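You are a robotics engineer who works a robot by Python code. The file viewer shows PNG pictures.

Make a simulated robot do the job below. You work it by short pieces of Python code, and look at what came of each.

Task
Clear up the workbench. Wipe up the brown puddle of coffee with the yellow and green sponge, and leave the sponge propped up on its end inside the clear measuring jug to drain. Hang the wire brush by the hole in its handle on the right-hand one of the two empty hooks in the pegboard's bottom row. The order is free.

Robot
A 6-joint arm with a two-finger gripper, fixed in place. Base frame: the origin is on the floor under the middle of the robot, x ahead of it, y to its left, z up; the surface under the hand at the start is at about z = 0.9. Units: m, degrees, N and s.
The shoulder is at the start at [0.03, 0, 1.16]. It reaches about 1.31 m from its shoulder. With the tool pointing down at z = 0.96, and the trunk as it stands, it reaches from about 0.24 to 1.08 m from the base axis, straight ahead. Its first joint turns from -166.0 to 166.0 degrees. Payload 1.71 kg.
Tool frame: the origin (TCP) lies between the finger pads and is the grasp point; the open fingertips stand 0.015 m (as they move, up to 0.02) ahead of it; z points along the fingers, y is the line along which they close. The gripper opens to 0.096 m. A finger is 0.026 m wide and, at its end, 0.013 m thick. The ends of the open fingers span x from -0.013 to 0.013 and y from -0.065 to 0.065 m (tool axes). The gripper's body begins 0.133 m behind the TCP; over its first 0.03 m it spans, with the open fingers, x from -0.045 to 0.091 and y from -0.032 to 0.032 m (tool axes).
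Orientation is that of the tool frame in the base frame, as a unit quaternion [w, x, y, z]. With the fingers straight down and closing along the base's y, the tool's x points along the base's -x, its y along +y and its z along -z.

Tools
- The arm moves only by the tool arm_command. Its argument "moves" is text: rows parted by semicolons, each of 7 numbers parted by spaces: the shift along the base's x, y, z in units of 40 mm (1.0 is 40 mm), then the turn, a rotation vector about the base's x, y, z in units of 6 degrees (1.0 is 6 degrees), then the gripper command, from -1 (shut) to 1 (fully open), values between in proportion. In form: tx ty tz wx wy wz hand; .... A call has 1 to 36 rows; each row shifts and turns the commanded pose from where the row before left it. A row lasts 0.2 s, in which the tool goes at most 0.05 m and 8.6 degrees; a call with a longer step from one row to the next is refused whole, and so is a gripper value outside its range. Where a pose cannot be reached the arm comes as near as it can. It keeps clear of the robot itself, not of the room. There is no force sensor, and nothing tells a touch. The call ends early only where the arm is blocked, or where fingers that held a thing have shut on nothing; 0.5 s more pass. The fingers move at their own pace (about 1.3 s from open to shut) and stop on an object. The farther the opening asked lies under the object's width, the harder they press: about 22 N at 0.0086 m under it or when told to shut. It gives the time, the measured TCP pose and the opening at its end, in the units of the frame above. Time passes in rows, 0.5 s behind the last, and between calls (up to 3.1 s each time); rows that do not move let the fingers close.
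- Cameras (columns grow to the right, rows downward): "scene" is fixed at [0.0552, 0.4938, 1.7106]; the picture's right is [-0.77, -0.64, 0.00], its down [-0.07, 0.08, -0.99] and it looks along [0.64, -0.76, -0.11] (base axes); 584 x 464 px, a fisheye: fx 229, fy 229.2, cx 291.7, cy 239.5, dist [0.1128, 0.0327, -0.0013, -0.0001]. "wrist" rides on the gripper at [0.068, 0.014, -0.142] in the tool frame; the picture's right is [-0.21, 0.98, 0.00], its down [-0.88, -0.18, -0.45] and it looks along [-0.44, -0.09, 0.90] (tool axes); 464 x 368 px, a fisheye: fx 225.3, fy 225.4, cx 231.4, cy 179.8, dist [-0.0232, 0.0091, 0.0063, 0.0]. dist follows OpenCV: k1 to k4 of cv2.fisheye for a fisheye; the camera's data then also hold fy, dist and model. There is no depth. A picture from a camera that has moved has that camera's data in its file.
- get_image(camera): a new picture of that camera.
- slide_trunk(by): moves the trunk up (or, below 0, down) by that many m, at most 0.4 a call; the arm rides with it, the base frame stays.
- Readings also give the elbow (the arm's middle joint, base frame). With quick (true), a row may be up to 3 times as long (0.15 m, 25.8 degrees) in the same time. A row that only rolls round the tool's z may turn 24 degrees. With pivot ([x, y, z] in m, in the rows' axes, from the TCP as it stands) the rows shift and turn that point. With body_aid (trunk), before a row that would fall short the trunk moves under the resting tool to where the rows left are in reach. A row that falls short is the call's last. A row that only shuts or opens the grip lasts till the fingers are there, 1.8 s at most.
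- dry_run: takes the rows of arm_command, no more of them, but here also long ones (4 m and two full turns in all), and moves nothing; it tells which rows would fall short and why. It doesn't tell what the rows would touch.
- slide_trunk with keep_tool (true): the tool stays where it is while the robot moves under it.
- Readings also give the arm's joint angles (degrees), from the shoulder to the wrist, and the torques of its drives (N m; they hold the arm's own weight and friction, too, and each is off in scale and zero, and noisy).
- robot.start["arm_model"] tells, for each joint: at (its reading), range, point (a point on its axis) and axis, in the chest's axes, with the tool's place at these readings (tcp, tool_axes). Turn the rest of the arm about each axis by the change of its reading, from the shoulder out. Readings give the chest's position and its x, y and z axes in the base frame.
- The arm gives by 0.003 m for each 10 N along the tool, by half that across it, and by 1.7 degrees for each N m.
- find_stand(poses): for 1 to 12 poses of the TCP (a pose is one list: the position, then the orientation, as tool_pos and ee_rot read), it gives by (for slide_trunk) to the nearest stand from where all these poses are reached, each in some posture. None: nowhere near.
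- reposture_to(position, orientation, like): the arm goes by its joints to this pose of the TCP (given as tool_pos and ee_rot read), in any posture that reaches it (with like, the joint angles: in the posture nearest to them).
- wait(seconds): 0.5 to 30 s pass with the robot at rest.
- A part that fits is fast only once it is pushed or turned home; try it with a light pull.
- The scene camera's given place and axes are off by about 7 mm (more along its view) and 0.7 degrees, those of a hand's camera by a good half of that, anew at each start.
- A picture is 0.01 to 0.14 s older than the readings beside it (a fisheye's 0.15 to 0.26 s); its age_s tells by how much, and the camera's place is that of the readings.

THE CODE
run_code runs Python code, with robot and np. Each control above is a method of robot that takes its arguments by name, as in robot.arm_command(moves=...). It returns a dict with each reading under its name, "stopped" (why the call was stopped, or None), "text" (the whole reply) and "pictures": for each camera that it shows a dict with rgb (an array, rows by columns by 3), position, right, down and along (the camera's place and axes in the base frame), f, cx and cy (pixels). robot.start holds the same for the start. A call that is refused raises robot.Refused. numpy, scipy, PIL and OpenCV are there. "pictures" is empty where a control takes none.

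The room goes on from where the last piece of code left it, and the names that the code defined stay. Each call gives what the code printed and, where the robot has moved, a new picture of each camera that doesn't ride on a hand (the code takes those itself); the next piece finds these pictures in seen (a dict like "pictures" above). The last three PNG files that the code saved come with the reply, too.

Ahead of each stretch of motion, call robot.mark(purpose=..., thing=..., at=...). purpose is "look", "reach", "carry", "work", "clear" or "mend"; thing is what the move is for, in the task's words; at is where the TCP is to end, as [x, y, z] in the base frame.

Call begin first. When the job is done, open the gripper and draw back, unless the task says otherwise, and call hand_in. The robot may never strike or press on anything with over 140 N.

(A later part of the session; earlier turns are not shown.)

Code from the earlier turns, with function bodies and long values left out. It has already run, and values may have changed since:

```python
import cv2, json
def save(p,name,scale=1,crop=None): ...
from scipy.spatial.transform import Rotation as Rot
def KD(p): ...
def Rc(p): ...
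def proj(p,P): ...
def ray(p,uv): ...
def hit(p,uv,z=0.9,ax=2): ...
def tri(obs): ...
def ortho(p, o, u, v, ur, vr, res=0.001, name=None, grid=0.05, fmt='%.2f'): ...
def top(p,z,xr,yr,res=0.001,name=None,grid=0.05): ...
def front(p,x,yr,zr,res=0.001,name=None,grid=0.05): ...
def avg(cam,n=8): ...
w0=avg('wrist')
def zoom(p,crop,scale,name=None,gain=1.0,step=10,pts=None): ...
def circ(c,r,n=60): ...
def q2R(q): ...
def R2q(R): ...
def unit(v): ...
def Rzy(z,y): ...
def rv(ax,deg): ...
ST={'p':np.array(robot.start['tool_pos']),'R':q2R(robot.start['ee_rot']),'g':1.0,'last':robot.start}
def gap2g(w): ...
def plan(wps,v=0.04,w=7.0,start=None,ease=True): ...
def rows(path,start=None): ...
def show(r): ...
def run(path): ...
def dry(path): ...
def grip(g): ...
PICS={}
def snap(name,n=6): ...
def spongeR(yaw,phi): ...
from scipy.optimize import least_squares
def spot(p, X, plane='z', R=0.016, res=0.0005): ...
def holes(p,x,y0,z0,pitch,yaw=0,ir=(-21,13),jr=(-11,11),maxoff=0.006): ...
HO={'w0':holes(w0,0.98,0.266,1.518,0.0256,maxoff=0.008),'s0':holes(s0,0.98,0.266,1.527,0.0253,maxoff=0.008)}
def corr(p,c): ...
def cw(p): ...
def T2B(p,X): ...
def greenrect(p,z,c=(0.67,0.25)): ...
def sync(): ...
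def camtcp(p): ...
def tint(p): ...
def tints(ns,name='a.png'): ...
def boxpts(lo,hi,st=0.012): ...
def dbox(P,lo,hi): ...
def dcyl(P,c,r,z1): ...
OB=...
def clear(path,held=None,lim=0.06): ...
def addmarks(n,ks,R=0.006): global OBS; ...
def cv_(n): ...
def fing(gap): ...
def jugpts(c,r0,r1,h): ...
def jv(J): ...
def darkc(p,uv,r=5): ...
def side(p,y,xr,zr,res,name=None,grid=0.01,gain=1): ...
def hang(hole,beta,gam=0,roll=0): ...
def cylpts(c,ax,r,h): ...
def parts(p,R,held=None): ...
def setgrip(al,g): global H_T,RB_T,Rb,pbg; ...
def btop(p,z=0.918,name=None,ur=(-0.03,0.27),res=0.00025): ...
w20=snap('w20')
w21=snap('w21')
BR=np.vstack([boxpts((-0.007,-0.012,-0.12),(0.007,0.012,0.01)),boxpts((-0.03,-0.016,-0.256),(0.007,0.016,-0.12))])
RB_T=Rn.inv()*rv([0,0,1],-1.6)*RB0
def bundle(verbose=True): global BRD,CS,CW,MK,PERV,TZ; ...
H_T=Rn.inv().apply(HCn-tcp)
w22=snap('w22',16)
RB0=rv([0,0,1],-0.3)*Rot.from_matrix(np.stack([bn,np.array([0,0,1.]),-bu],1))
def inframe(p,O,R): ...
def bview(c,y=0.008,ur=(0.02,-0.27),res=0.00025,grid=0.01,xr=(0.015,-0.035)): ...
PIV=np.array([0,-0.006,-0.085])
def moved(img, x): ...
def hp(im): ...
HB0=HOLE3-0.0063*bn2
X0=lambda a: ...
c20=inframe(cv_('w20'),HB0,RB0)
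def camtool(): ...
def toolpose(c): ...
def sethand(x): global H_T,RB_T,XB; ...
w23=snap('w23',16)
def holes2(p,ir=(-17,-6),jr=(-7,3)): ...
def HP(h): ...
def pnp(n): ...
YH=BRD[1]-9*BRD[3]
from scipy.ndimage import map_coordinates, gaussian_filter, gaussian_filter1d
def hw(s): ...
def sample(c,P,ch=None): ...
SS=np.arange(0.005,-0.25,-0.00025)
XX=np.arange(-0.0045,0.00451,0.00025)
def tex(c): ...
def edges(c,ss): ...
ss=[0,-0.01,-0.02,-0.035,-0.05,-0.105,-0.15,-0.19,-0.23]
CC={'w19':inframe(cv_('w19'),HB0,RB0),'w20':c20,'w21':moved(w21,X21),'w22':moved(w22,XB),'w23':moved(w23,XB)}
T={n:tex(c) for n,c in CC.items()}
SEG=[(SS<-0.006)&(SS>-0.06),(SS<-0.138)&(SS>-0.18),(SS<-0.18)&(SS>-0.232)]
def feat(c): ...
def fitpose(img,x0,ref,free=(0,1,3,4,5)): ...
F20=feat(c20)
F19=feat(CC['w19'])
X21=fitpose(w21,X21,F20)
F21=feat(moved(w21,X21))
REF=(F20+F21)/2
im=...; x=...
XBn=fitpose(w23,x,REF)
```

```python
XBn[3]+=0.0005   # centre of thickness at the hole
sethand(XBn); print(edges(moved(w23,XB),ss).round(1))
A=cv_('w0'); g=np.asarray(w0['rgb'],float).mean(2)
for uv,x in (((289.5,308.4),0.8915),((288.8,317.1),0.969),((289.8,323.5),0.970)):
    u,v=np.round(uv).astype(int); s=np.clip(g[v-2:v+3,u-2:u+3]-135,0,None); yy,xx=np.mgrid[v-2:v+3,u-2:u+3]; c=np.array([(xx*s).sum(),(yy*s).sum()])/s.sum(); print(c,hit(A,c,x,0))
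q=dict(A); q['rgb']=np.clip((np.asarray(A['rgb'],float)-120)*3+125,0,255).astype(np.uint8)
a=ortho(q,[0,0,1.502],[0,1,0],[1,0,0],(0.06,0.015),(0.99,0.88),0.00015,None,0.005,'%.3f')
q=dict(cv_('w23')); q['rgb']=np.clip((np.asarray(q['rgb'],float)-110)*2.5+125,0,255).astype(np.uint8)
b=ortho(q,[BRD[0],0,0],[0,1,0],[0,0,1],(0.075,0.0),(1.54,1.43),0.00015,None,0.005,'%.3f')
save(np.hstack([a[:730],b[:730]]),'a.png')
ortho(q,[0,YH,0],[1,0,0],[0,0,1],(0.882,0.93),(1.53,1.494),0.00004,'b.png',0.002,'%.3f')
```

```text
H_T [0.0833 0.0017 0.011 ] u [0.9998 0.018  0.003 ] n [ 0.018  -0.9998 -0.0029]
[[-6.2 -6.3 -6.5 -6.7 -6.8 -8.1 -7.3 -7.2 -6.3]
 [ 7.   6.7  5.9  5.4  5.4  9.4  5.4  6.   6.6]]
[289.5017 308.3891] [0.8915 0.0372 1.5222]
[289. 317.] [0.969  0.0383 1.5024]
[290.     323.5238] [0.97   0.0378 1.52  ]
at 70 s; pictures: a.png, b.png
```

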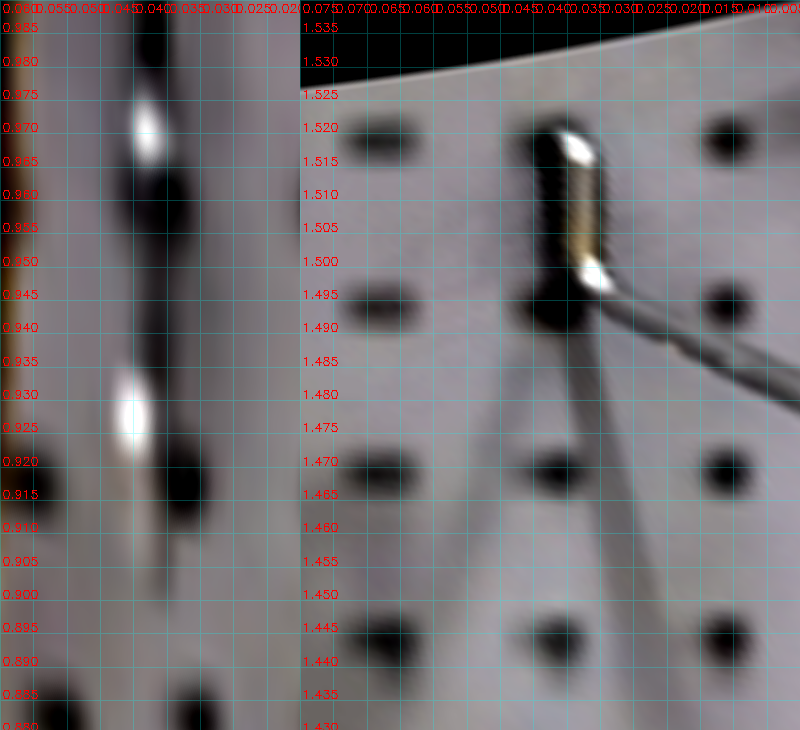

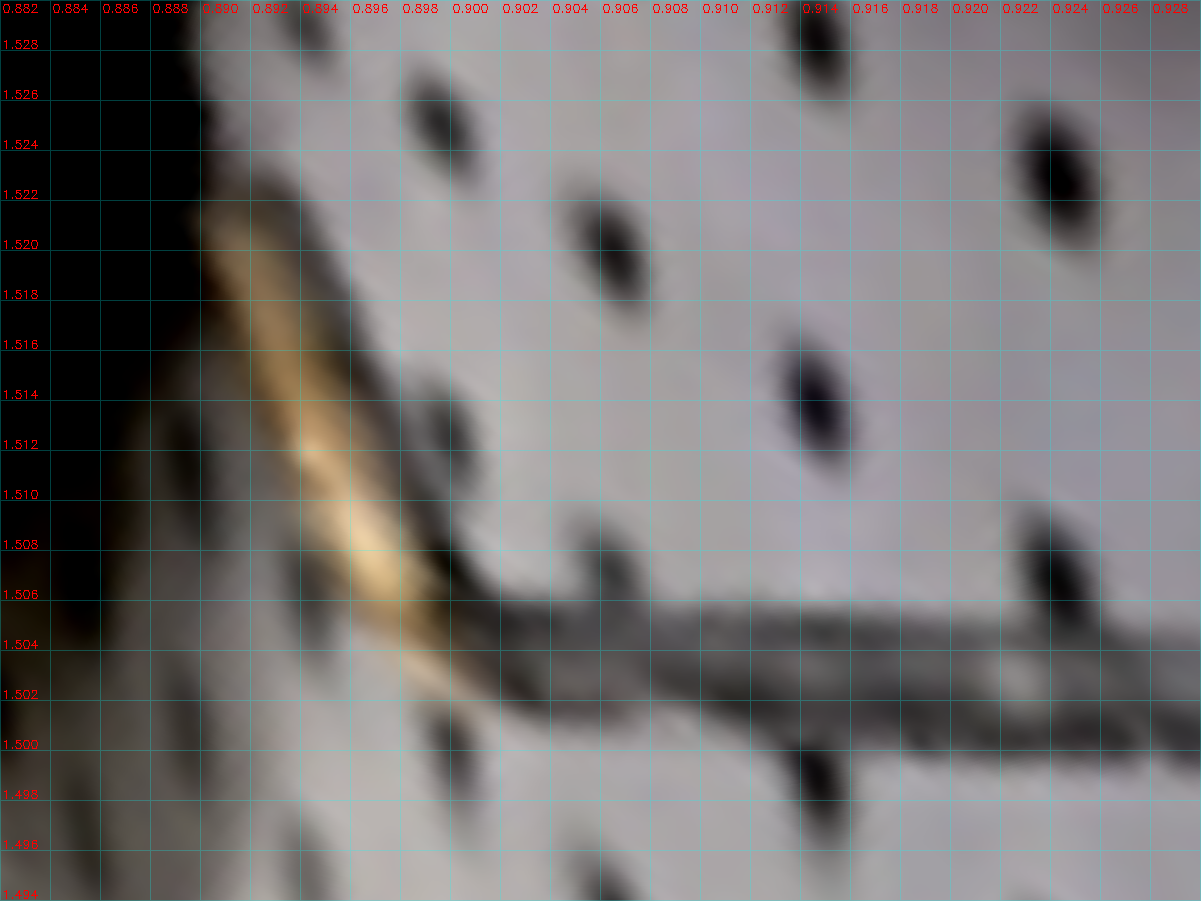

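```python
from scipy.optimize import minimize
YH=0.0370
HK=np.array([[0.8921,1.5208],[0.8945,1.515],[0.898,1.5068],[0.903,1.5036],[0.928,1.5018],[0.969,1.4995]])
L=np.r_[0,np.cumsum(np.linalg.norm(np.diff(HK,axis=0),axis=1))]; ll=np.arange(0,L[-1],0.0002)
WIRE=np.stack([np.interp(ll,L,HK[:,0]),ll*0+YH,np.interp(ll,L,HK[:,1])],1)
def RBof(b,g,ro=0): return rv([0,1,0],b)*rv([1,0,0],ro)*rv([0,0,1],g)
def gapmm(h,RB,a=0.00435,r=0.0024,t=0.00625):
    q=RB.inv().apply(WIRE-h); dr=a-np.hypot(q[:,1],q[:,2]); dx=abs(q[:,0])-t
    d=np.hypot(np.maximum(dr,0),np.maximum(dx,0))+np.minimum(np.maximum(dr,dx),0); return (d.min()-r)*1000
def station(l,b,g):
    c=np.array([np.interp(l,L,HK[:,0]),YH,np.interp(l,L,HK[:,1])]); RB=RBof(b,g); u=RB.apply([0,0,1])
    os=np.arange(-0.003,0.003,0.00005); v=[gapmm(c+o*u,RB) for o in os]; return c+os[np.argmax(v)]*u,max(v)
for l in np.arange(0,0.036,0.002):
    bs=np.arange(19,61,1.5); rs=[station(l,b,4) for b in bs]; i=np.argmax([r[1] for r in rs]); print(round(l*1000),bs[i],rs[i][0],round(rs[i][1],2),'beta ok',[b for b,r in zip(bs,rs) if r[1]>0][::max(1,len([r for r in rs if r[1]>0])-1)])
# reference hole places from w23
c23=cv_('w23'); REFH={(i,j):hit(c23,uv,BRD[0],0) for i,j,uv in holes2(c23)}
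def where(n):
    PERV[n]=PERV['w23']*0.5
    for it in range(2):
        h=[a for a in holes2(cv_(n)) if a[:2] in REFH]; P=np.array([REFH[a[:2]] for a in h]); uv=np.array([a[2] for a in h]); w=np.ones(2*len(h))
        for k in range(3):
            m=lambda x:((proj(corr(PICS[n],CW+x),P)-uv)/0.08).ravel()
            s=least_squares(lambda x:np.r_[m(x)*w,x[:3]/np.radians(0.08),x[3:]/0.002],PERV[n],x_scale=0.001); w=1/np.sqrt(1+(m(s.x)/2)**2); PERV[n]=s.x
    p,R=toolpose(cv_(n)); H=p+R.apply(H_T); RB=R*RB_T
    print(n,len(h),'px',(m(s.x)*0.08).std().round(3),'perv',np.degrees(s.x[:3]).round(2),(s.x[3:]*1000).round(1),'hole',H,'beta,roll,gam',RB.as_euler('YXZ',degrees=True).round(1),'gap mm %.2f'%gapmm(H,RB))
    OFF['h']=H-(ST['p']+ST['R'].apply(H_T)); OFF['R']=R*ST['R'].inv(); print('  offset from command mm',(OFF['h']*1000).round(2),np.degrees(OFF['R'].as_rotvec()).round(2)); return H,RB
OFF={}
H,RB=where('w23')
def cmd(h,b,g,ro=0):
    R=OFF['R'].inv()*RBof(b,g,ro)*RB_T.inv(); return (np.array(h)-OFF['h']-R.apply(H_T),R,-1)
def view(n,name='a.png',xr=(0.862,0.942),zr=(1.485,1.548)):
    c=cv_(n); q=dict(c); q['rgb']=np.clip((np.asarray(q['rgb'],float)-100)*1.6+125,0,255).astype(np.uint8); res=0.00007
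    im=ortho(q,[0,YH,0],[1,0,0],[0,0,1],xr,(zr[1],zr[0]),res,None,0.005,'%.3f'); f=lambda P:(int((P[0]-xr[0])/res),int((zr[1]-P[2])/res))
    for P in WIRE[::6]: cv2.circle(im,f(P),1,(255,0,255),-1)
    p,R=toolpose(c); H=p+R.apply(H_T); RB=R*RB_T
    for s in(-1,1): cv2.line(im,f(H+RB.apply([-0.00625,0,s*0.00435])),f(H+RB.apply([0.00625,0,s*0.00435])),(0,0,255),1)
    save(im,name)
h0=WIRE[0]-RBof(60,4).apply([0.0125,0,0]); print(h0)
robot.mark(purpose='carry',thing='wire brush',at=cmd(h0,60,4)[0].tolist())
pe=plan([cmd(h0,60,4)],v=0.006,w=3); clear(pe,lim=0.05); run(pe)
w24=snap('w24',12); H,RB=where('w24'); print('tip in brush frame mm',RB.inv().apply(WIRE[0]-H)*1000); view('w24'); save(w24,'b.png',2)
s6=avg('scene',8); zoom(s6,(120,220,270,330),7,'c.png')
```

```text
0 59.5 [0.8916 0.037  1.5205] 1.37 beta ok [np.float64(38.5), np.float64(59.5)]
2 59.5 [0.8925 0.037  1.5187] 1.26 beta ok [np.float64(44.5), np.float64(59.5)]
4 59.5 [0.8935 0.037  1.517 ] 1.14 beta ok [np.float64(47.5), np.float64(59.5)]
6 59.5 [0.8944 0.037  1.5153] 0.99 beta ok [np.float64(50.5), np.float64(59.5)]
8 59.5 [0.8952 0.037  1.5134] 0.95 beta ok [np.float64(52.0), np.float64(59.5)]
10 59.5 [0.8961 0.037  1.5117] 1.06 beta ok [np.float64(49.0), np.float64(59.5)]
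12 56.5 [0.897  0.037  1.5099] 0.96 beta ok [np.float64(46.0), np.float64(59.5)]
14 49.0 [0.8982 0.037  1.5085] 0.63 beta ok [np.float64(41.5), np.float64(56.5)]
16 43.0 [0.8996 0.037  1.5074] 0.45 beta ok [np.float64(35.5), np.float64(47.5)]
18 35.5 [0.9011 0.037  1.5063] 0.54 beta ok [np.float64(29.5), np.float64(40.0)]
20 28.0 [0.9026 0.037  1.5053] 0.62 beta ok [np.float64(22.0), np.float64(34.0)]
22 20.5 [0.9042 0.037  1.5044] 0.77 beta ok [np.float64(19.0), np.float64(29.5)]
24 19.0 [0.906  0.037  1.5039] 0.64 beta ok [np.float64(19.0), np.float64(25.0)]
26 19.0 [0.908  0.037  1.5035] 0.38 beta ok [np.float64(19.0), np.float64(22.0)]
28 19.0 [0.9099 0.037  1.5031] 0.13 beta ok [np.float64(19.0)]
30 19.0 [0.9118 0.037  1.503 ] 0.13 beta ok [np.float64(19.0)]
32 19.0 [0.9138 0.037  1.5028] 0.13 beta ok [np.float64(19.0)]
34 19.0 [0.9158 0.037  1.5027] 0.13 beta ok [np.float64(19.0)]
w23 44 px 0.001 perv [-0.02  0.04  0.04] [ 2.1  0.2 -0.8] hole [0.8761 0.0376 1.5487] beta,roll,gam [55.4  0.  13.7] gap mm 22.32
  offset from command mm [-1.33  1.69  0.31] [-0.32 -0.11  0.13]
[0.8859 0.0361 1.5316]
{('body', 'hook1'): (0.048, 4)}
t 71.7 stopped None pos [0.8153, 0.0469, 1.4896] gap 0.0142 err mm [ 0.6  1.3 -0.7] deg [0.09 0.01 0.18]
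  joints [-21.6, 30.5, 0.0, 99.1, -86.3, 109.5, -148.8] tq [0.34, -36.34, -0.56, -17.07, -1.27, -0.18, 0.27] trunk [-0.327, 0.063]
w24 32 px 0.072 perv [-0.01  0.12  0.09] [ 0.4  0.7 -0.2] hole [0.8864 0.0357 1.531 ] beta,roll,gam [60.   0.2  4.1] gap mm 4.29
  offset from command mm [-0.77  1.28 -0.32] [-0.1  -0.1   0.02]
tip in brush frame mm [11.702   0.4349 -0.175 ]
at 72 s; pictures: scene, a.png, b.png, c.png
```

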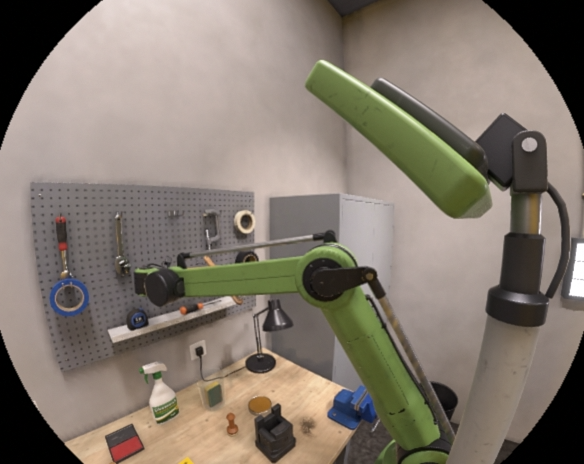

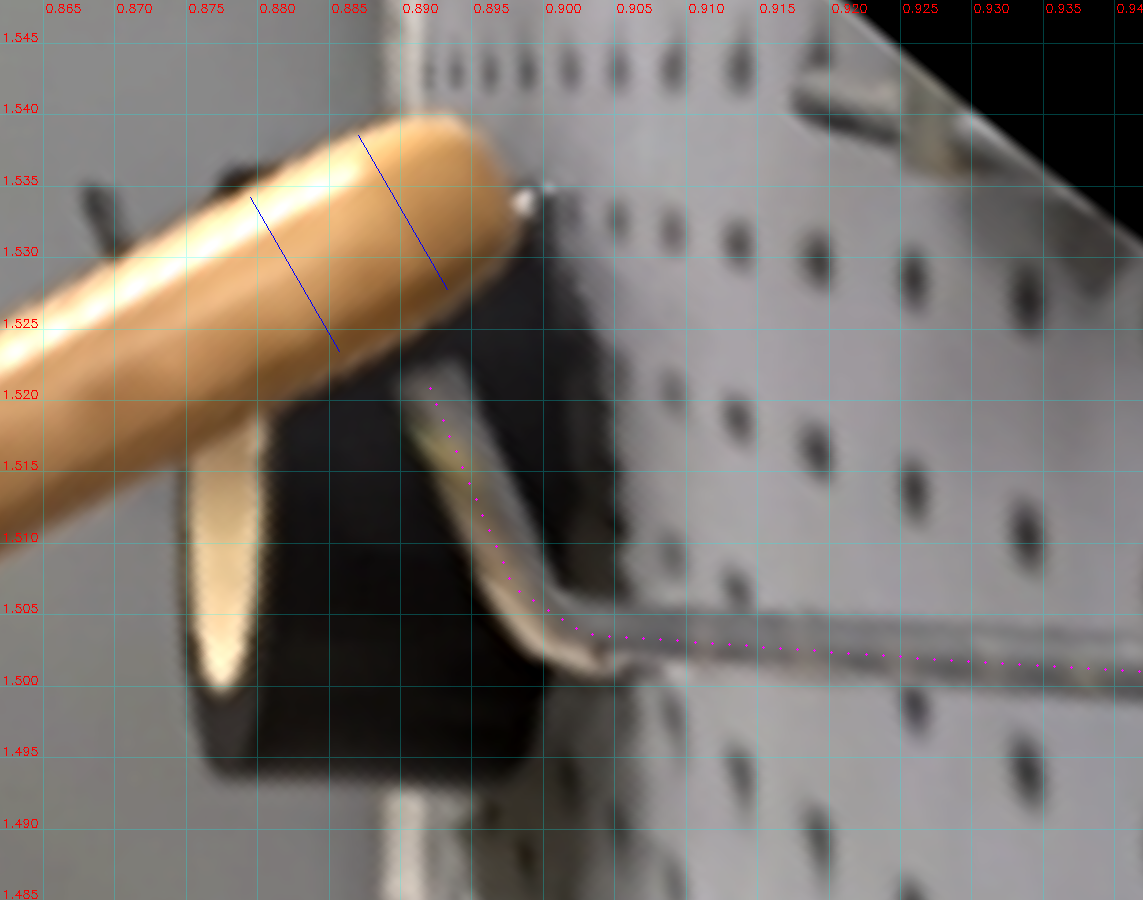

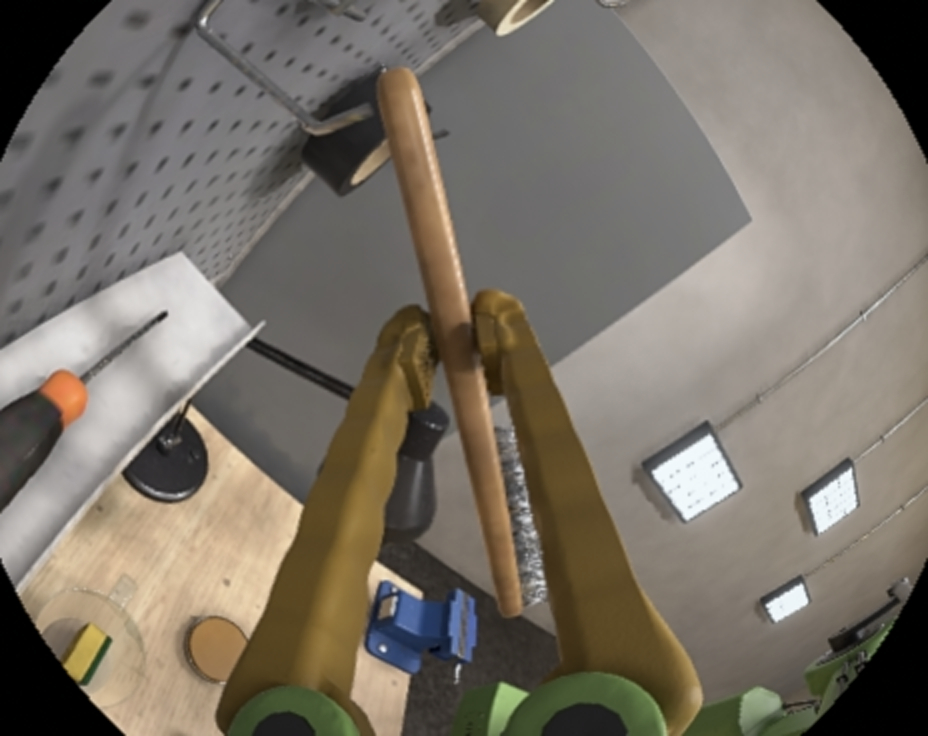

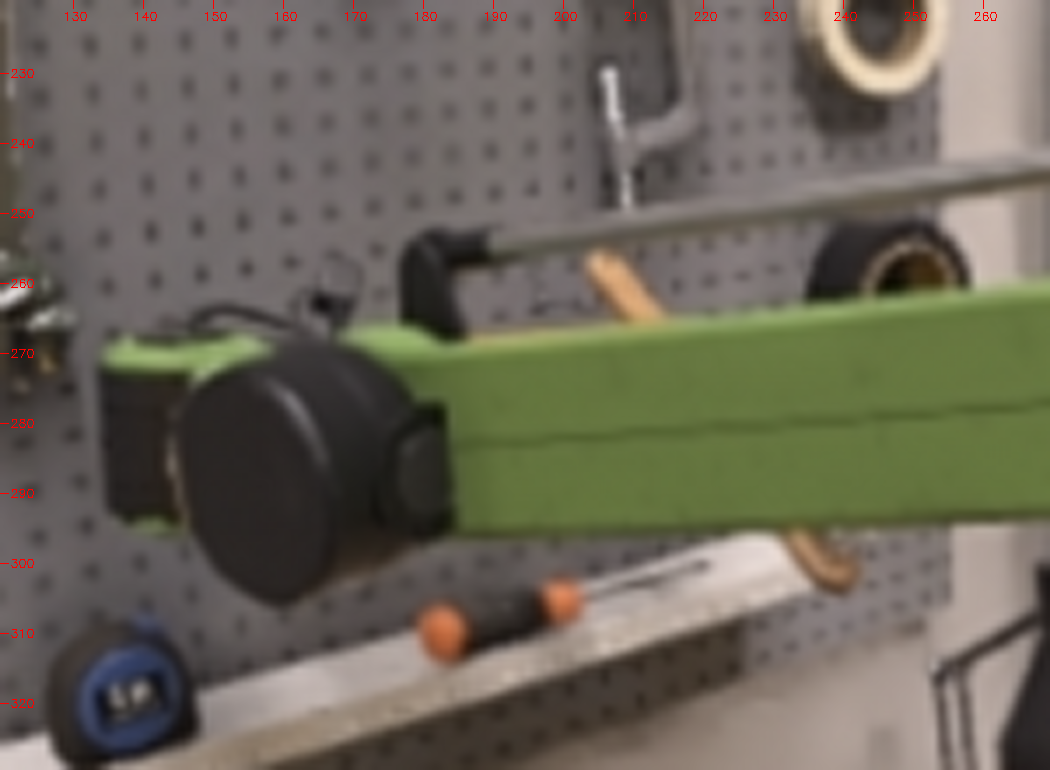

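```python
x=fitpose(w24,XB-[0,0,0,0.0005,0,0],REF)
s6=avg('scene',24); c=corr(s6,CS)
sl_=np.r_[0.0105,0.009,0.006,0.003,np.arange(0,-0.235,-0.005),-0.24,-0.245,-0.25,-0.254,-0.257]
out=np.array([[xx,sg*hw(s),s] for s in sl_ for xx,sg in((0.004,1),(-0.004,-1))]+[[-0.00625,0,0]])
a=zoom(c,(194,248,222,272),22,None,1.3,5,pts=np.vstack([H+RB.apply(out),WIRE[::15]])); b=zoom(c,(222,286,250,310),22,None,1.3,5,pts=H+RB.apply(out))
save(np.hstack([a,b]),'a.png')
def j6(p,R):
    z=R.apply([0,0,1]); wc=p-0.252*z; return np.degrees(np.arccos(unit([wc[0]-0.033,wc[1],0])@z))
print('now',j6(ST['p'],ST['R']))
STN=[(0.000,60,4.5),(0.004,60,4.5),(0.008,60,4.5),(0.011,58,4.5),(0.013,53,4),(0.015,46,4),(0.017,39,4),(0.019,32,4),(0.021,25,5),(0.023,20,6),(0.026,17.5,7)]
for l,b,g in STN:
    h,v=station(l,b,g); w=cmd(h,b,g); print(l,b,g,h,round(v,2),round(j6(*w[:2]),1),end=' '); clear([w],H_T+RB_T.apply(BR),0.03)
```

```text
rms 0.42 [-9.67 -0.95  0.  ] [-3.55 -0.42  1.26] hole shift [-4.95 13.77 -0.96]
now 109.03998321819107
0.0 60 4.5 [0.8916 0.037  1.5205] 1.35 108.6 {}
0.004 60 4.5 [0.8935 0.037  1.517 ] 1.15 108.6 {}
0.008 60 4.5 [0.8952 0.037  1.5134] 0.97 108.6 {}
0.011 58 4.5 [0.8966 0.037  1.5108] 1.0 108.4 {}
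0.013 53 4 [0.8976 0.037  1.5092] 0.8 108.3 {}
0.015 46 4 [0.8989 0.037  1.5079] 0.57 107.8 {}
0.017 39 4 [0.9003 0.037  1.5068] 0.49 107.3 {('wrist', 'tape'): (0.025, 0)}
0.019 32 4 [0.9019 0.037  1.5059] 0.6 106.9 {('wrist', 'tape'): (0.013, 0)}
0.021 25 5 [0.9035 0.037  1.5049] 0.6 105.6 {('body', 'tape'): (0.029, 0), ('wrist', 'tape'): (0.007, 0)}
0.023 20 6 [0.9051 0.037  1.5042] 0.63 104.4 {('body', 'tape'): (0.024, 0), ('wrist', 'tape'): (0.004, 0), ('wrist', 'hook1'): (0.028, 0), ('held', 'shelf'): (0.021, 0)}
0.026 17.5 7 [0.9079 0.037  1.5035] 0.43 103.3 {('body', 'tape'): (0.021, 0), ('wrist', 'tape'): (0.002, 0), ('wrist', 'hook1'): (0.028, 0), ('held', 'shelf'): (0.011, 0), ('held', 'clamp'): (0.029, 0)}
at 72 s; pictures: a.png
```

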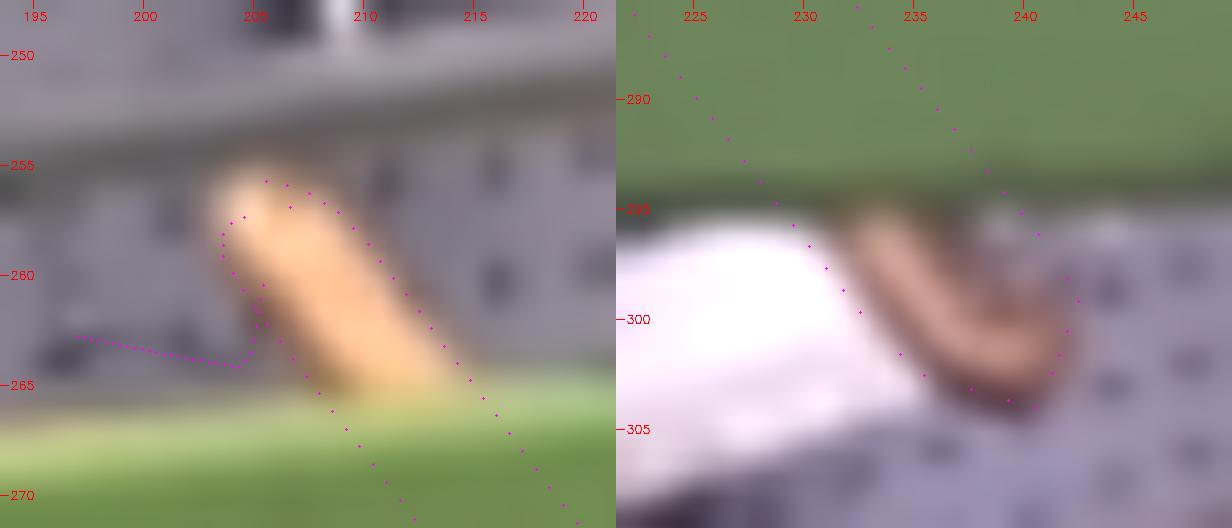

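```python
def step(n,wps,v=0.002,w=2.5):
    run(plan(wps,v=v,w=w,ease=False)); p=snap(n,12)
    x=fitpose(p,XB-[0,0,0,0.0005,0,0],REF); x[3]+=0.0005; sethand(x)
    H,RB=where(n); view(n); return H,RB
h1=WIRE[0]-RBof(60,4.5).apply([0.006,0,0.0003]); h2,_=station(0.0,60,4.5); h3,_=station(0.006,60,4.5)
robot.mark(purpose='carry',thing='wire brush',at=cmd(h3,60,4.5)[0].tolist())
H,RB=step('w25',[cmd(h1,60,4.5),cmd(h2,60,4.5)],v=0.0025)
```

```text
t 72.9 stopped None pos [0.8203, 0.0482, 1.4781] gap 0.0142 err mm [ 0.5  1.6 -1.8] deg [-0.23 -0.23  0.2 ]
  joints [-21.6, 31.2, 0.0, 100.0, -86.3, 109.0, -148.8] tq [-0.68, -37.67, -0.53, -17.12, -1.3, -0.18, 0.2] trunk [-0.327, 0.063]
rms 0.42 [-9.7  -0.94  0.  ] [-3.54 -0.34  1.26] hole shift [-4.92 13.88 -0.98]
H_T [0.0833 0.0016 0.0113] u [0.9998 0.0181 0.0047] n [ 0.0181 -0.9998 -0.0029]
w25 31 px 0.094 perv [0.05 0.07 0.06] [ 2.1  0.5 -1.2] hole [0.8912 0.0361 1.5221] beta,roll,gam [59.9 -0.1  4.3] gap mm 1.14
  offset from command mm [-1.21  0.64  1.32] [-0.35 -0.19  0.13]
at 73 s; pictures: scene, a.png
```

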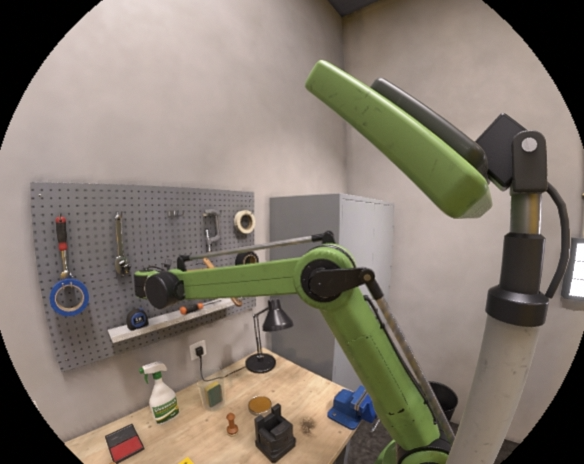

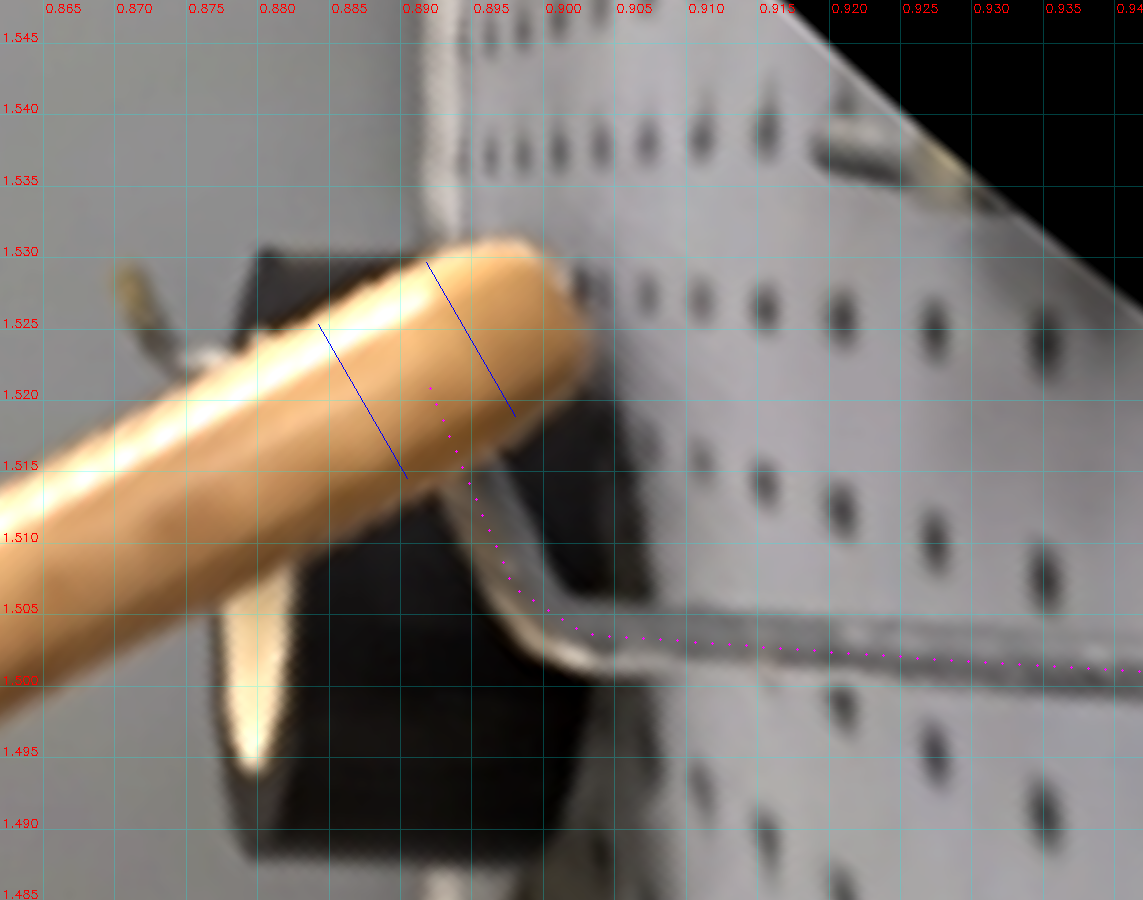

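```python
p=snap('w25b',12); print(p['age_s'],p['position'],PICS['w25']['position']); H,RB=where('w25b')
print(np.abs(p['rgb'].astype(float)-PICS['w25']['rgb']).mean())
```

```text
0.195 [0.8662 0.1872 1.5329] [0.8662 0.1872 1.5329]
w25b 32 px 0.091 perv [0.05 0.06 0.06] [ 2.1  0.5 -1.2] hole [0.8912 0.0361 1.5221] beta,roll,gam [59.9 -0.1  4.4] gap mm 1.14
  offset from command mm [-1.22  0.64  1.32] [-0.34 -0.19  0.14]
2.1374800880809595
at 73 s; pictures: none, as the robot has not moved
```

```python
wps=[cmd(station(l,b,g)[0],b,g) for l,b,g in [(0.004,60,4.5),(0.008,60,4.5),(0.011,58,4.5)]]
robot.mark(purpose='carry',thing='wire brush',at=wps[-1][0].tolist())
H,RB=step('w26',wps,v=0.0025)
```

```text
t 74.7 stopped None pos [0.8264, 0.049, 1.4671] gap 0.0142 err mm [-0.2  1.3  0.9] deg [-0.57  0.02 -0.04]
  joints [-21.5, 32.4, 0.0, 100.9, -86.5, 109.1, -147.1] tq [-1.64, -37.94, -0.71, -14.96, -0.59, 0.25, 0.06] trunk [-0.327, 0.063]
rms 0.43 [-9.21 -1.35  0.  ] [-3.45 -0.13  1.24] hole shift [-5.43 13.38 -0.84]
H_T [0.0833 0.0021 0.0118] u [0.9996 0.0252 0.0133] n [ 0.0252 -0.9997 -0.0022]
w26 28 px 0.128 perv [-0.06  0.1   0.06] [ 1.   0.5 -0.3] hole [0.897  0.0369 1.5117] beta,roll,gam [57.8  0.7  4.1] gap mm 0.18
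  offset from command mm [-0.61  1.13  1.8 ] [-0.6  -0.04 -0.2 ]
at 75 s; pictures: scene, a.png
```

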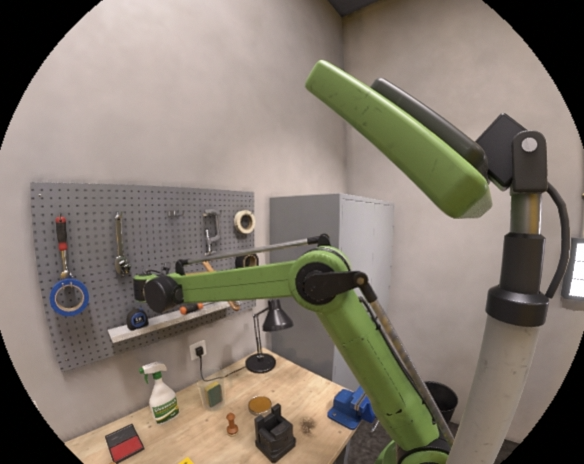

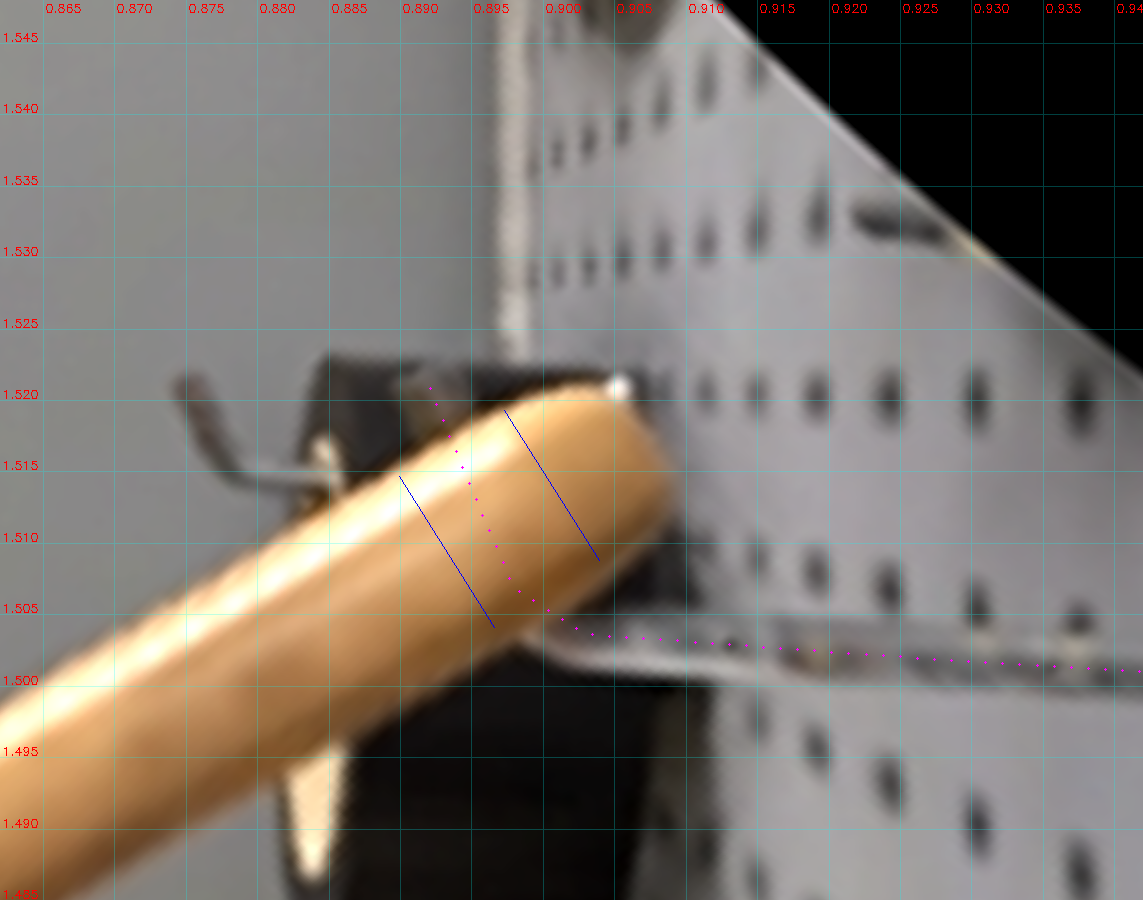

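```python
OFF0={'h':np.array([-1.0,0.7,1.0])/1000,'R':Rot.from_rotvec(np.radians([-0.3,-0.15,0.1]))}
def stn(l,b,g,du=0.0006,dy=-0.0004):
    h,v=station(l,b,g); return cmd(h+RBof(b,g).apply([0,0,du])+[0,dy,0],b,g)
OFF.update(OFF0)
wps=[stn(*a) for a in [(0.013,53,4),(0.015,46,4),(0.017,39,4)]]
robot.mark(purpose='carry',thing='wire brush',at=wps[-1][0].tolist())
H,RB=step('w27',wps,v=0.005,w=2.8)
```

```text
t 76.6 stopped None pos [0.8476, 0.0484, 1.4428] gap 0.0142 err mm [-0.8  1.4  0.8] deg [-0.44 -0.08  0.26]
  joints [-21.0, 35.0, 0.0, 103.3, -88.4, 107.5, -129.0] tq [0.43, -37.52, -0.63, -13.62, 0.44, 0.54, 0.16] trunk [-0.327, 0.063]
rms 0.45 [-8.56 -1.69  0.  ] [-3.37  0.    1.24] hole shift [-5.85 12.58 -0.63]
H_T [0.0834 0.0025 0.0126] u [0.9992 0.031  0.0246] n [ 0.0311 -0.9995 -0.0015]
w27 24 px 0.11 perv [ 0.12  0.27 -0.03] [ 1.9 -1.  -0.6] hole [0.9003 0.0366 1.5088] beta,roll,gam [38.9  0.4  3.6] gap mm -1.08
  offset from command mm [-1.12  1.58  2.22] [-0.77  0.03 -0.02]
at 77 s; pictures: scene, a.png
```

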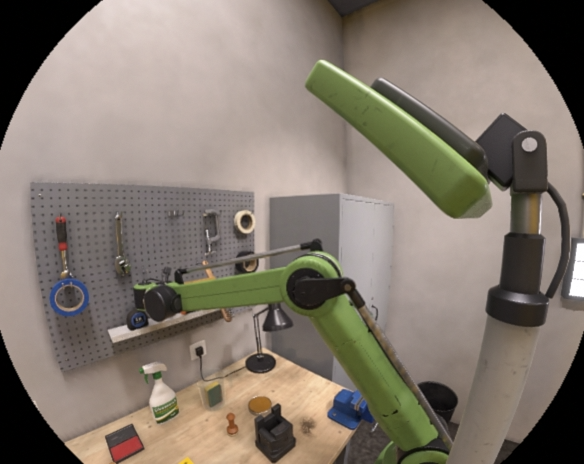

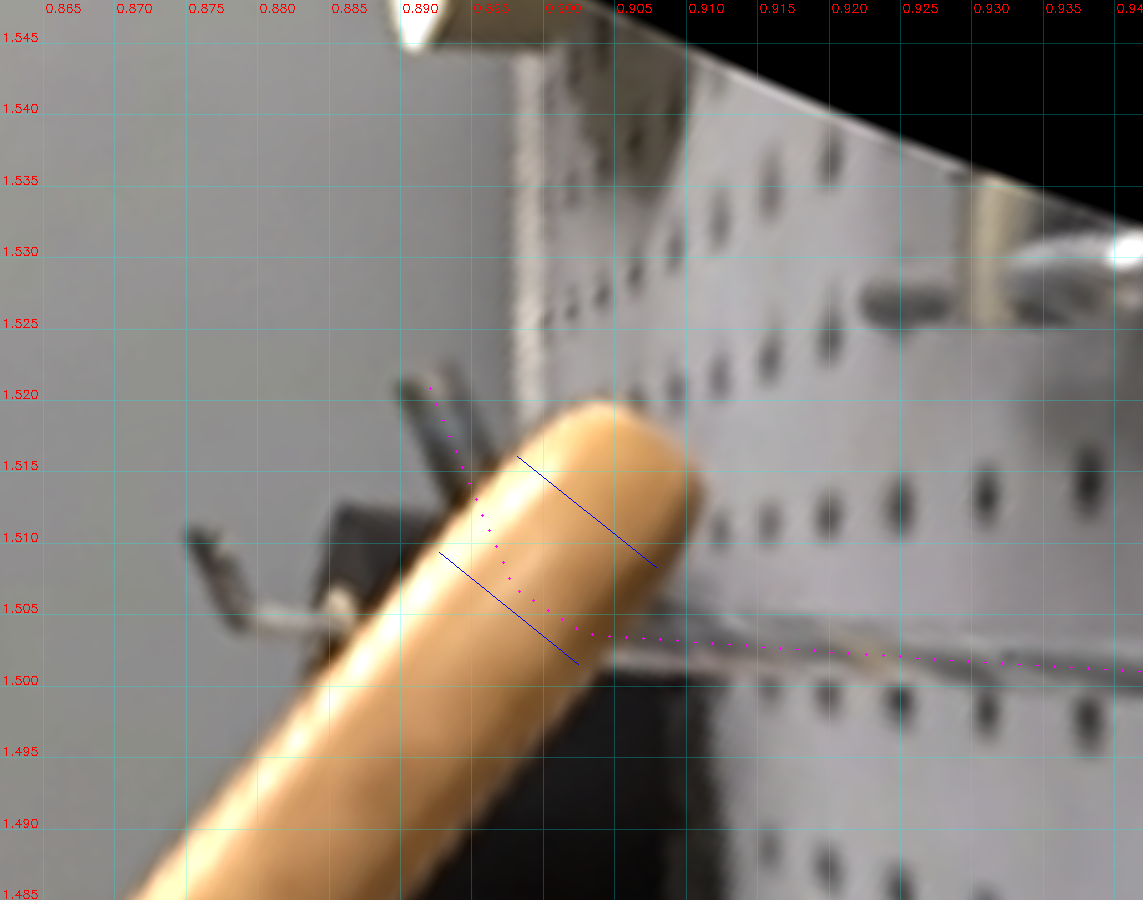

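```python
s7=avg('scene',12); c=corr(s7,CS)
def wristpts(p,R,r=0.0375,h=0.042):
    z=R.apply([0,0,1]); wc=p-0.252*z; rad=unit([wc[0]-0.03,wc[1],0]); P=cylpts(wc,np.cross(rad,z),r,h); return np.vstack([P[:20],P[-20:]])
def boxedges(lo,hi):
    P=boxpts(lo,hi,0.004); return P[((np.isclose(P,lo)|np.isclose(P,hi)).sum(1)>=2)]
TB=((0.902,0.282,1.312),(0.945,0.357,1.383))
zoom(c,(105,245,200,345),10,'a.png',1.3,pts=np.vstack([wristpts(ST['p'],ST['R']),boxedges(*TB)]))
a=zoom(cv_('w0'),(350,212,392,254),14,None,1.3,pts=boxedges(*TB)); b=zoom(cv_('s0'),(116,297,158,339),14,None,1.3,pts=boxedges(*TB)); save(np.hstack([a,b]),'b.png')
```

```text
at 77 s; pictures: a.png, b.png
```

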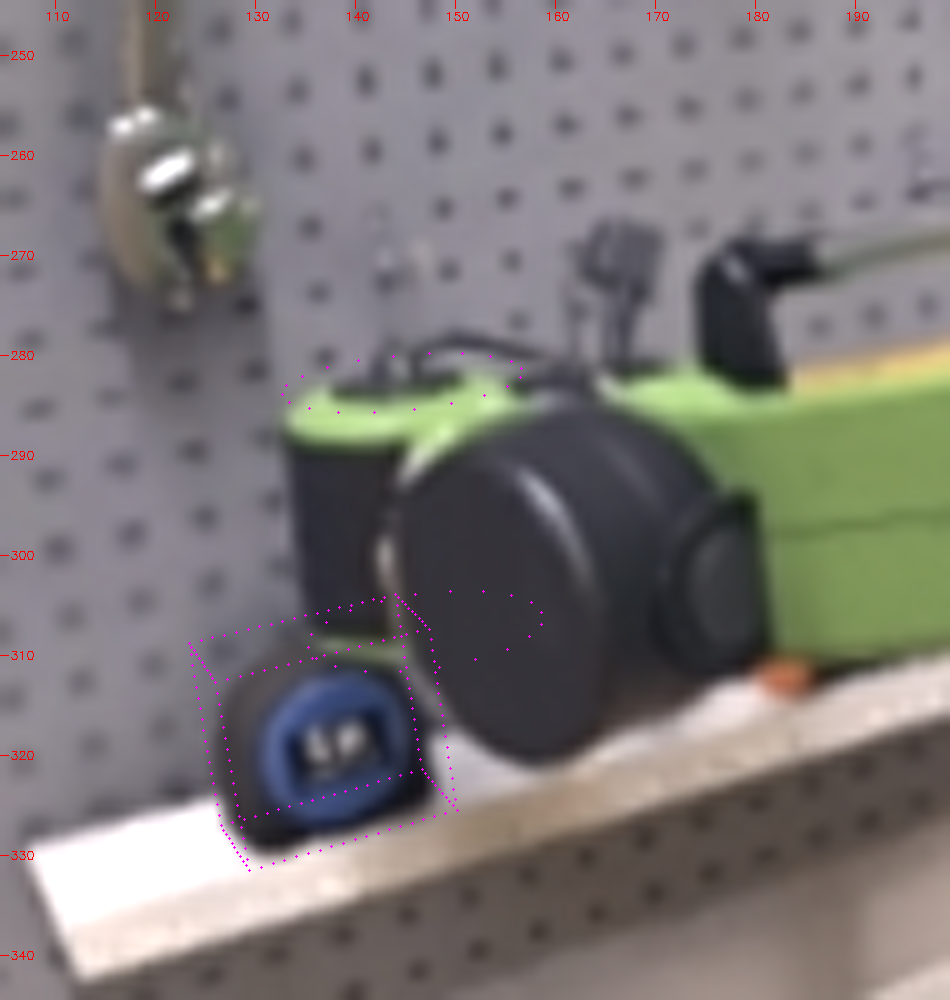

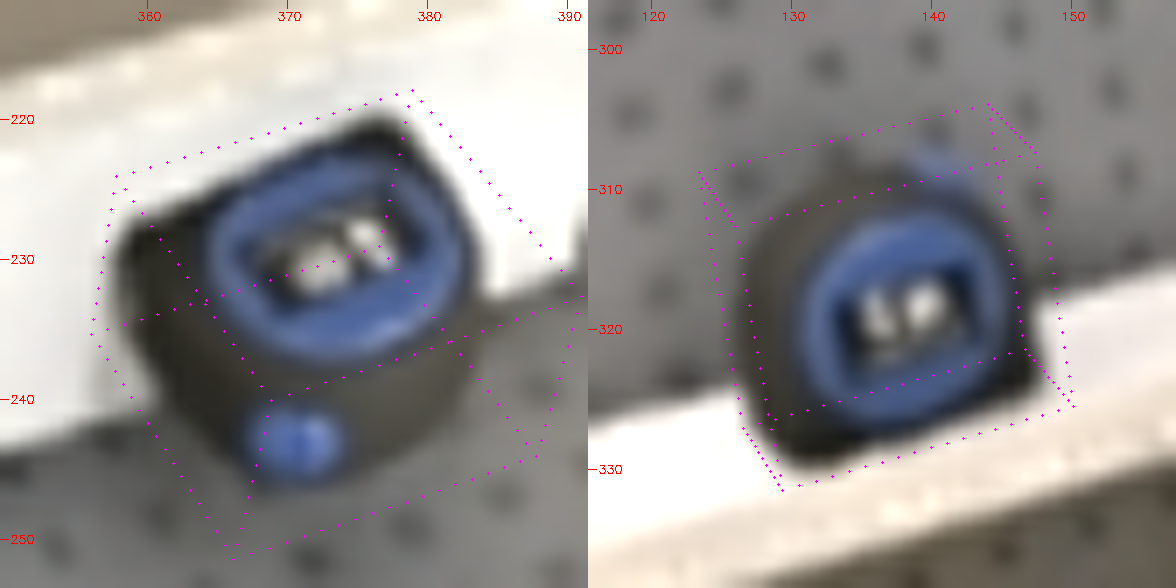

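```python
OB['tape']=lambda P:dbox(P,(0.905,0.28,1.31),(0.945,0.357,1.382))
OFF.update(OFF0)
wps=[stn(l,b,g,du=0.002,dy=-0.0008) for l,b,g in [(0.019,32,4.5),(0.021,25,5.5),(0.0225,21,6)]]
clear(wps,H_T+RB_T.apply(BR),0.035)
robot.mark(purpose='carry',thing='wire brush',at=wps[-1][0].tolist())
H,RB=step('w28',wps,v=0.005,w=2.8)
```

```text
{('wrist', 'tape'): (0.016, 2), ('wrist', 'hook1'): (0.032, 2), ('held', 'shelf'): (0.024, 2), ('held', 'clamp'): (0.029, 2)}
t 78.6 stopped None pos [0.8737, 0.0476, 1.4268] gap 0.0142 err mm [-1.5  1.1 -0.8] deg [-0.18 -0.45 -0.27]
  joints [-20.5, 37.6, 0.0, 104.1, -89.2, 104.9, -111.3] tq [-0.76, -39.25, -0.69, -15.99, -0.91, -0.58, -0.02] trunk [-0.327, 0.063]
rms 0.49 [-8.13 -1.52  0.  ] [-3.19 -0.34  1.28] hole shift [-5.43 11.63 -0.46]
H_T [0.0834 0.0021 0.0136] u [0.9991 0.0281 0.032 ] n [ 0.0281 -0.9996 -0.0016]
w28 25 px 0.105 perv [ 0.01  0.06 -0.31] [ 1.1 -1.6 -1.3] hole [0.9055 0.0358 1.5062] beta,roll,gam [21.3  0.5  5.7] gap mm -1.61
  offset from command mm [-1.45  1.17  1.11] [-0.28 -0.06 -0.2 ]
at 79 s; pictures: scene, a.png
```

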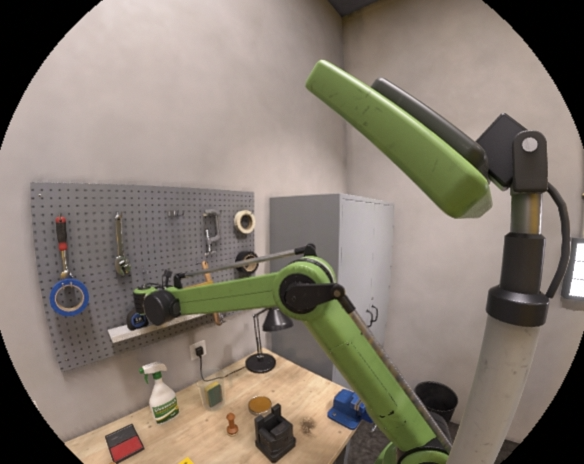

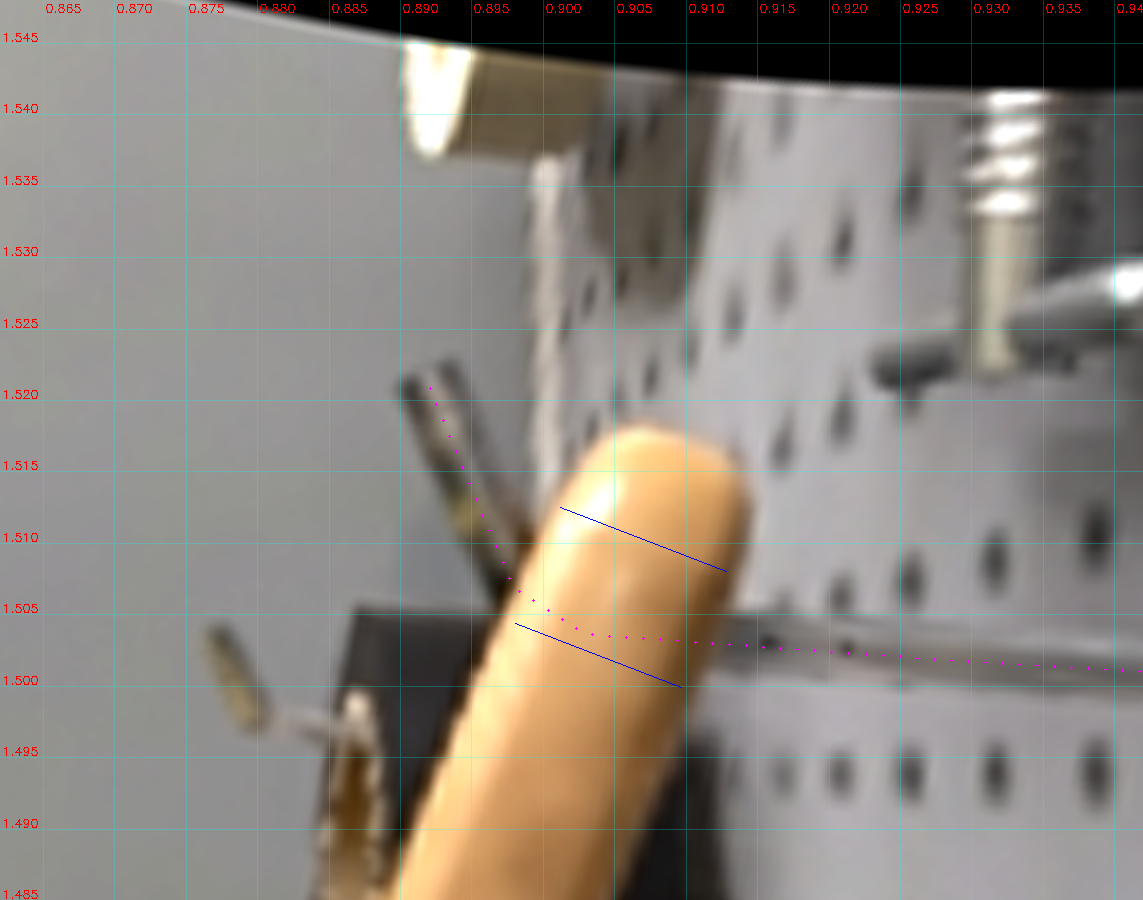

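```python
OFF.update(OFF0)
wps=[stn(l,b,g,du=0.0018,dy=-0.001) for l,b,g in [(0.0255,17.5,6.5),(0.031,15.5,7.5)]]
clear(wps,H_T+RB_T.apply(BR),0.035)
robot.mark(purpose='carry',thing='wire brush',at=wps[-1][0].tolist())
H,RB=step('w29',wps,v=0.004,w=2)
save(PICS['w29'],'b.png',2)
```

```text
{('body', 'tape'): (0.028, 1), ('body', 'sdriver'): (0.031, 1), ('wrist', 'tape'): (0.008, 1), ('wrist', 'hook1'): (0.03, 1), ('held', 'shelf'): (0.0, 1), ('held', 'clamp'): (0.026, 1), ('held', 'sdriver'): (0.02, 1)}
t 79.7 stopped None pos [0.8898, 0.0472, 1.4225] gap 0.0142 err mm [-0.3  0.6 -0.9] deg [-0.22  0.17 -0.03]
  joints [-20.3, 38.5, 0.0, 104.1, -89.8, 102.9, -106.3] tq [0.1, -41.92, -0.65, -16.67, -1.4, -0.18, 0.2] trunk [-0.327, 0.063]
rms 0.52 [-7.61 -0.75  0.  ] [-3.09  0.05  1.25] hole shift [-4.19 11.25 -0.3 ]
H_T [0.0835 0.0008 0.014 ] u [0.999  0.0146 0.0411] n [ 0.0147 -0.9999 -0.003 ]
w29 27 px 0.127 perv [-0.05  0.42 -0.22] [ 1.3 -1.7 -1.9] hole [0.9138 0.0361 1.505 ] beta,roll,gam [17.   0.6  7.1] gap mm -2.09
  offset from command mm [-1.78  1.    1.63] [-0.27  0.55 -0.39]
at 80 s; pictures: scene, a.png, b.png
```

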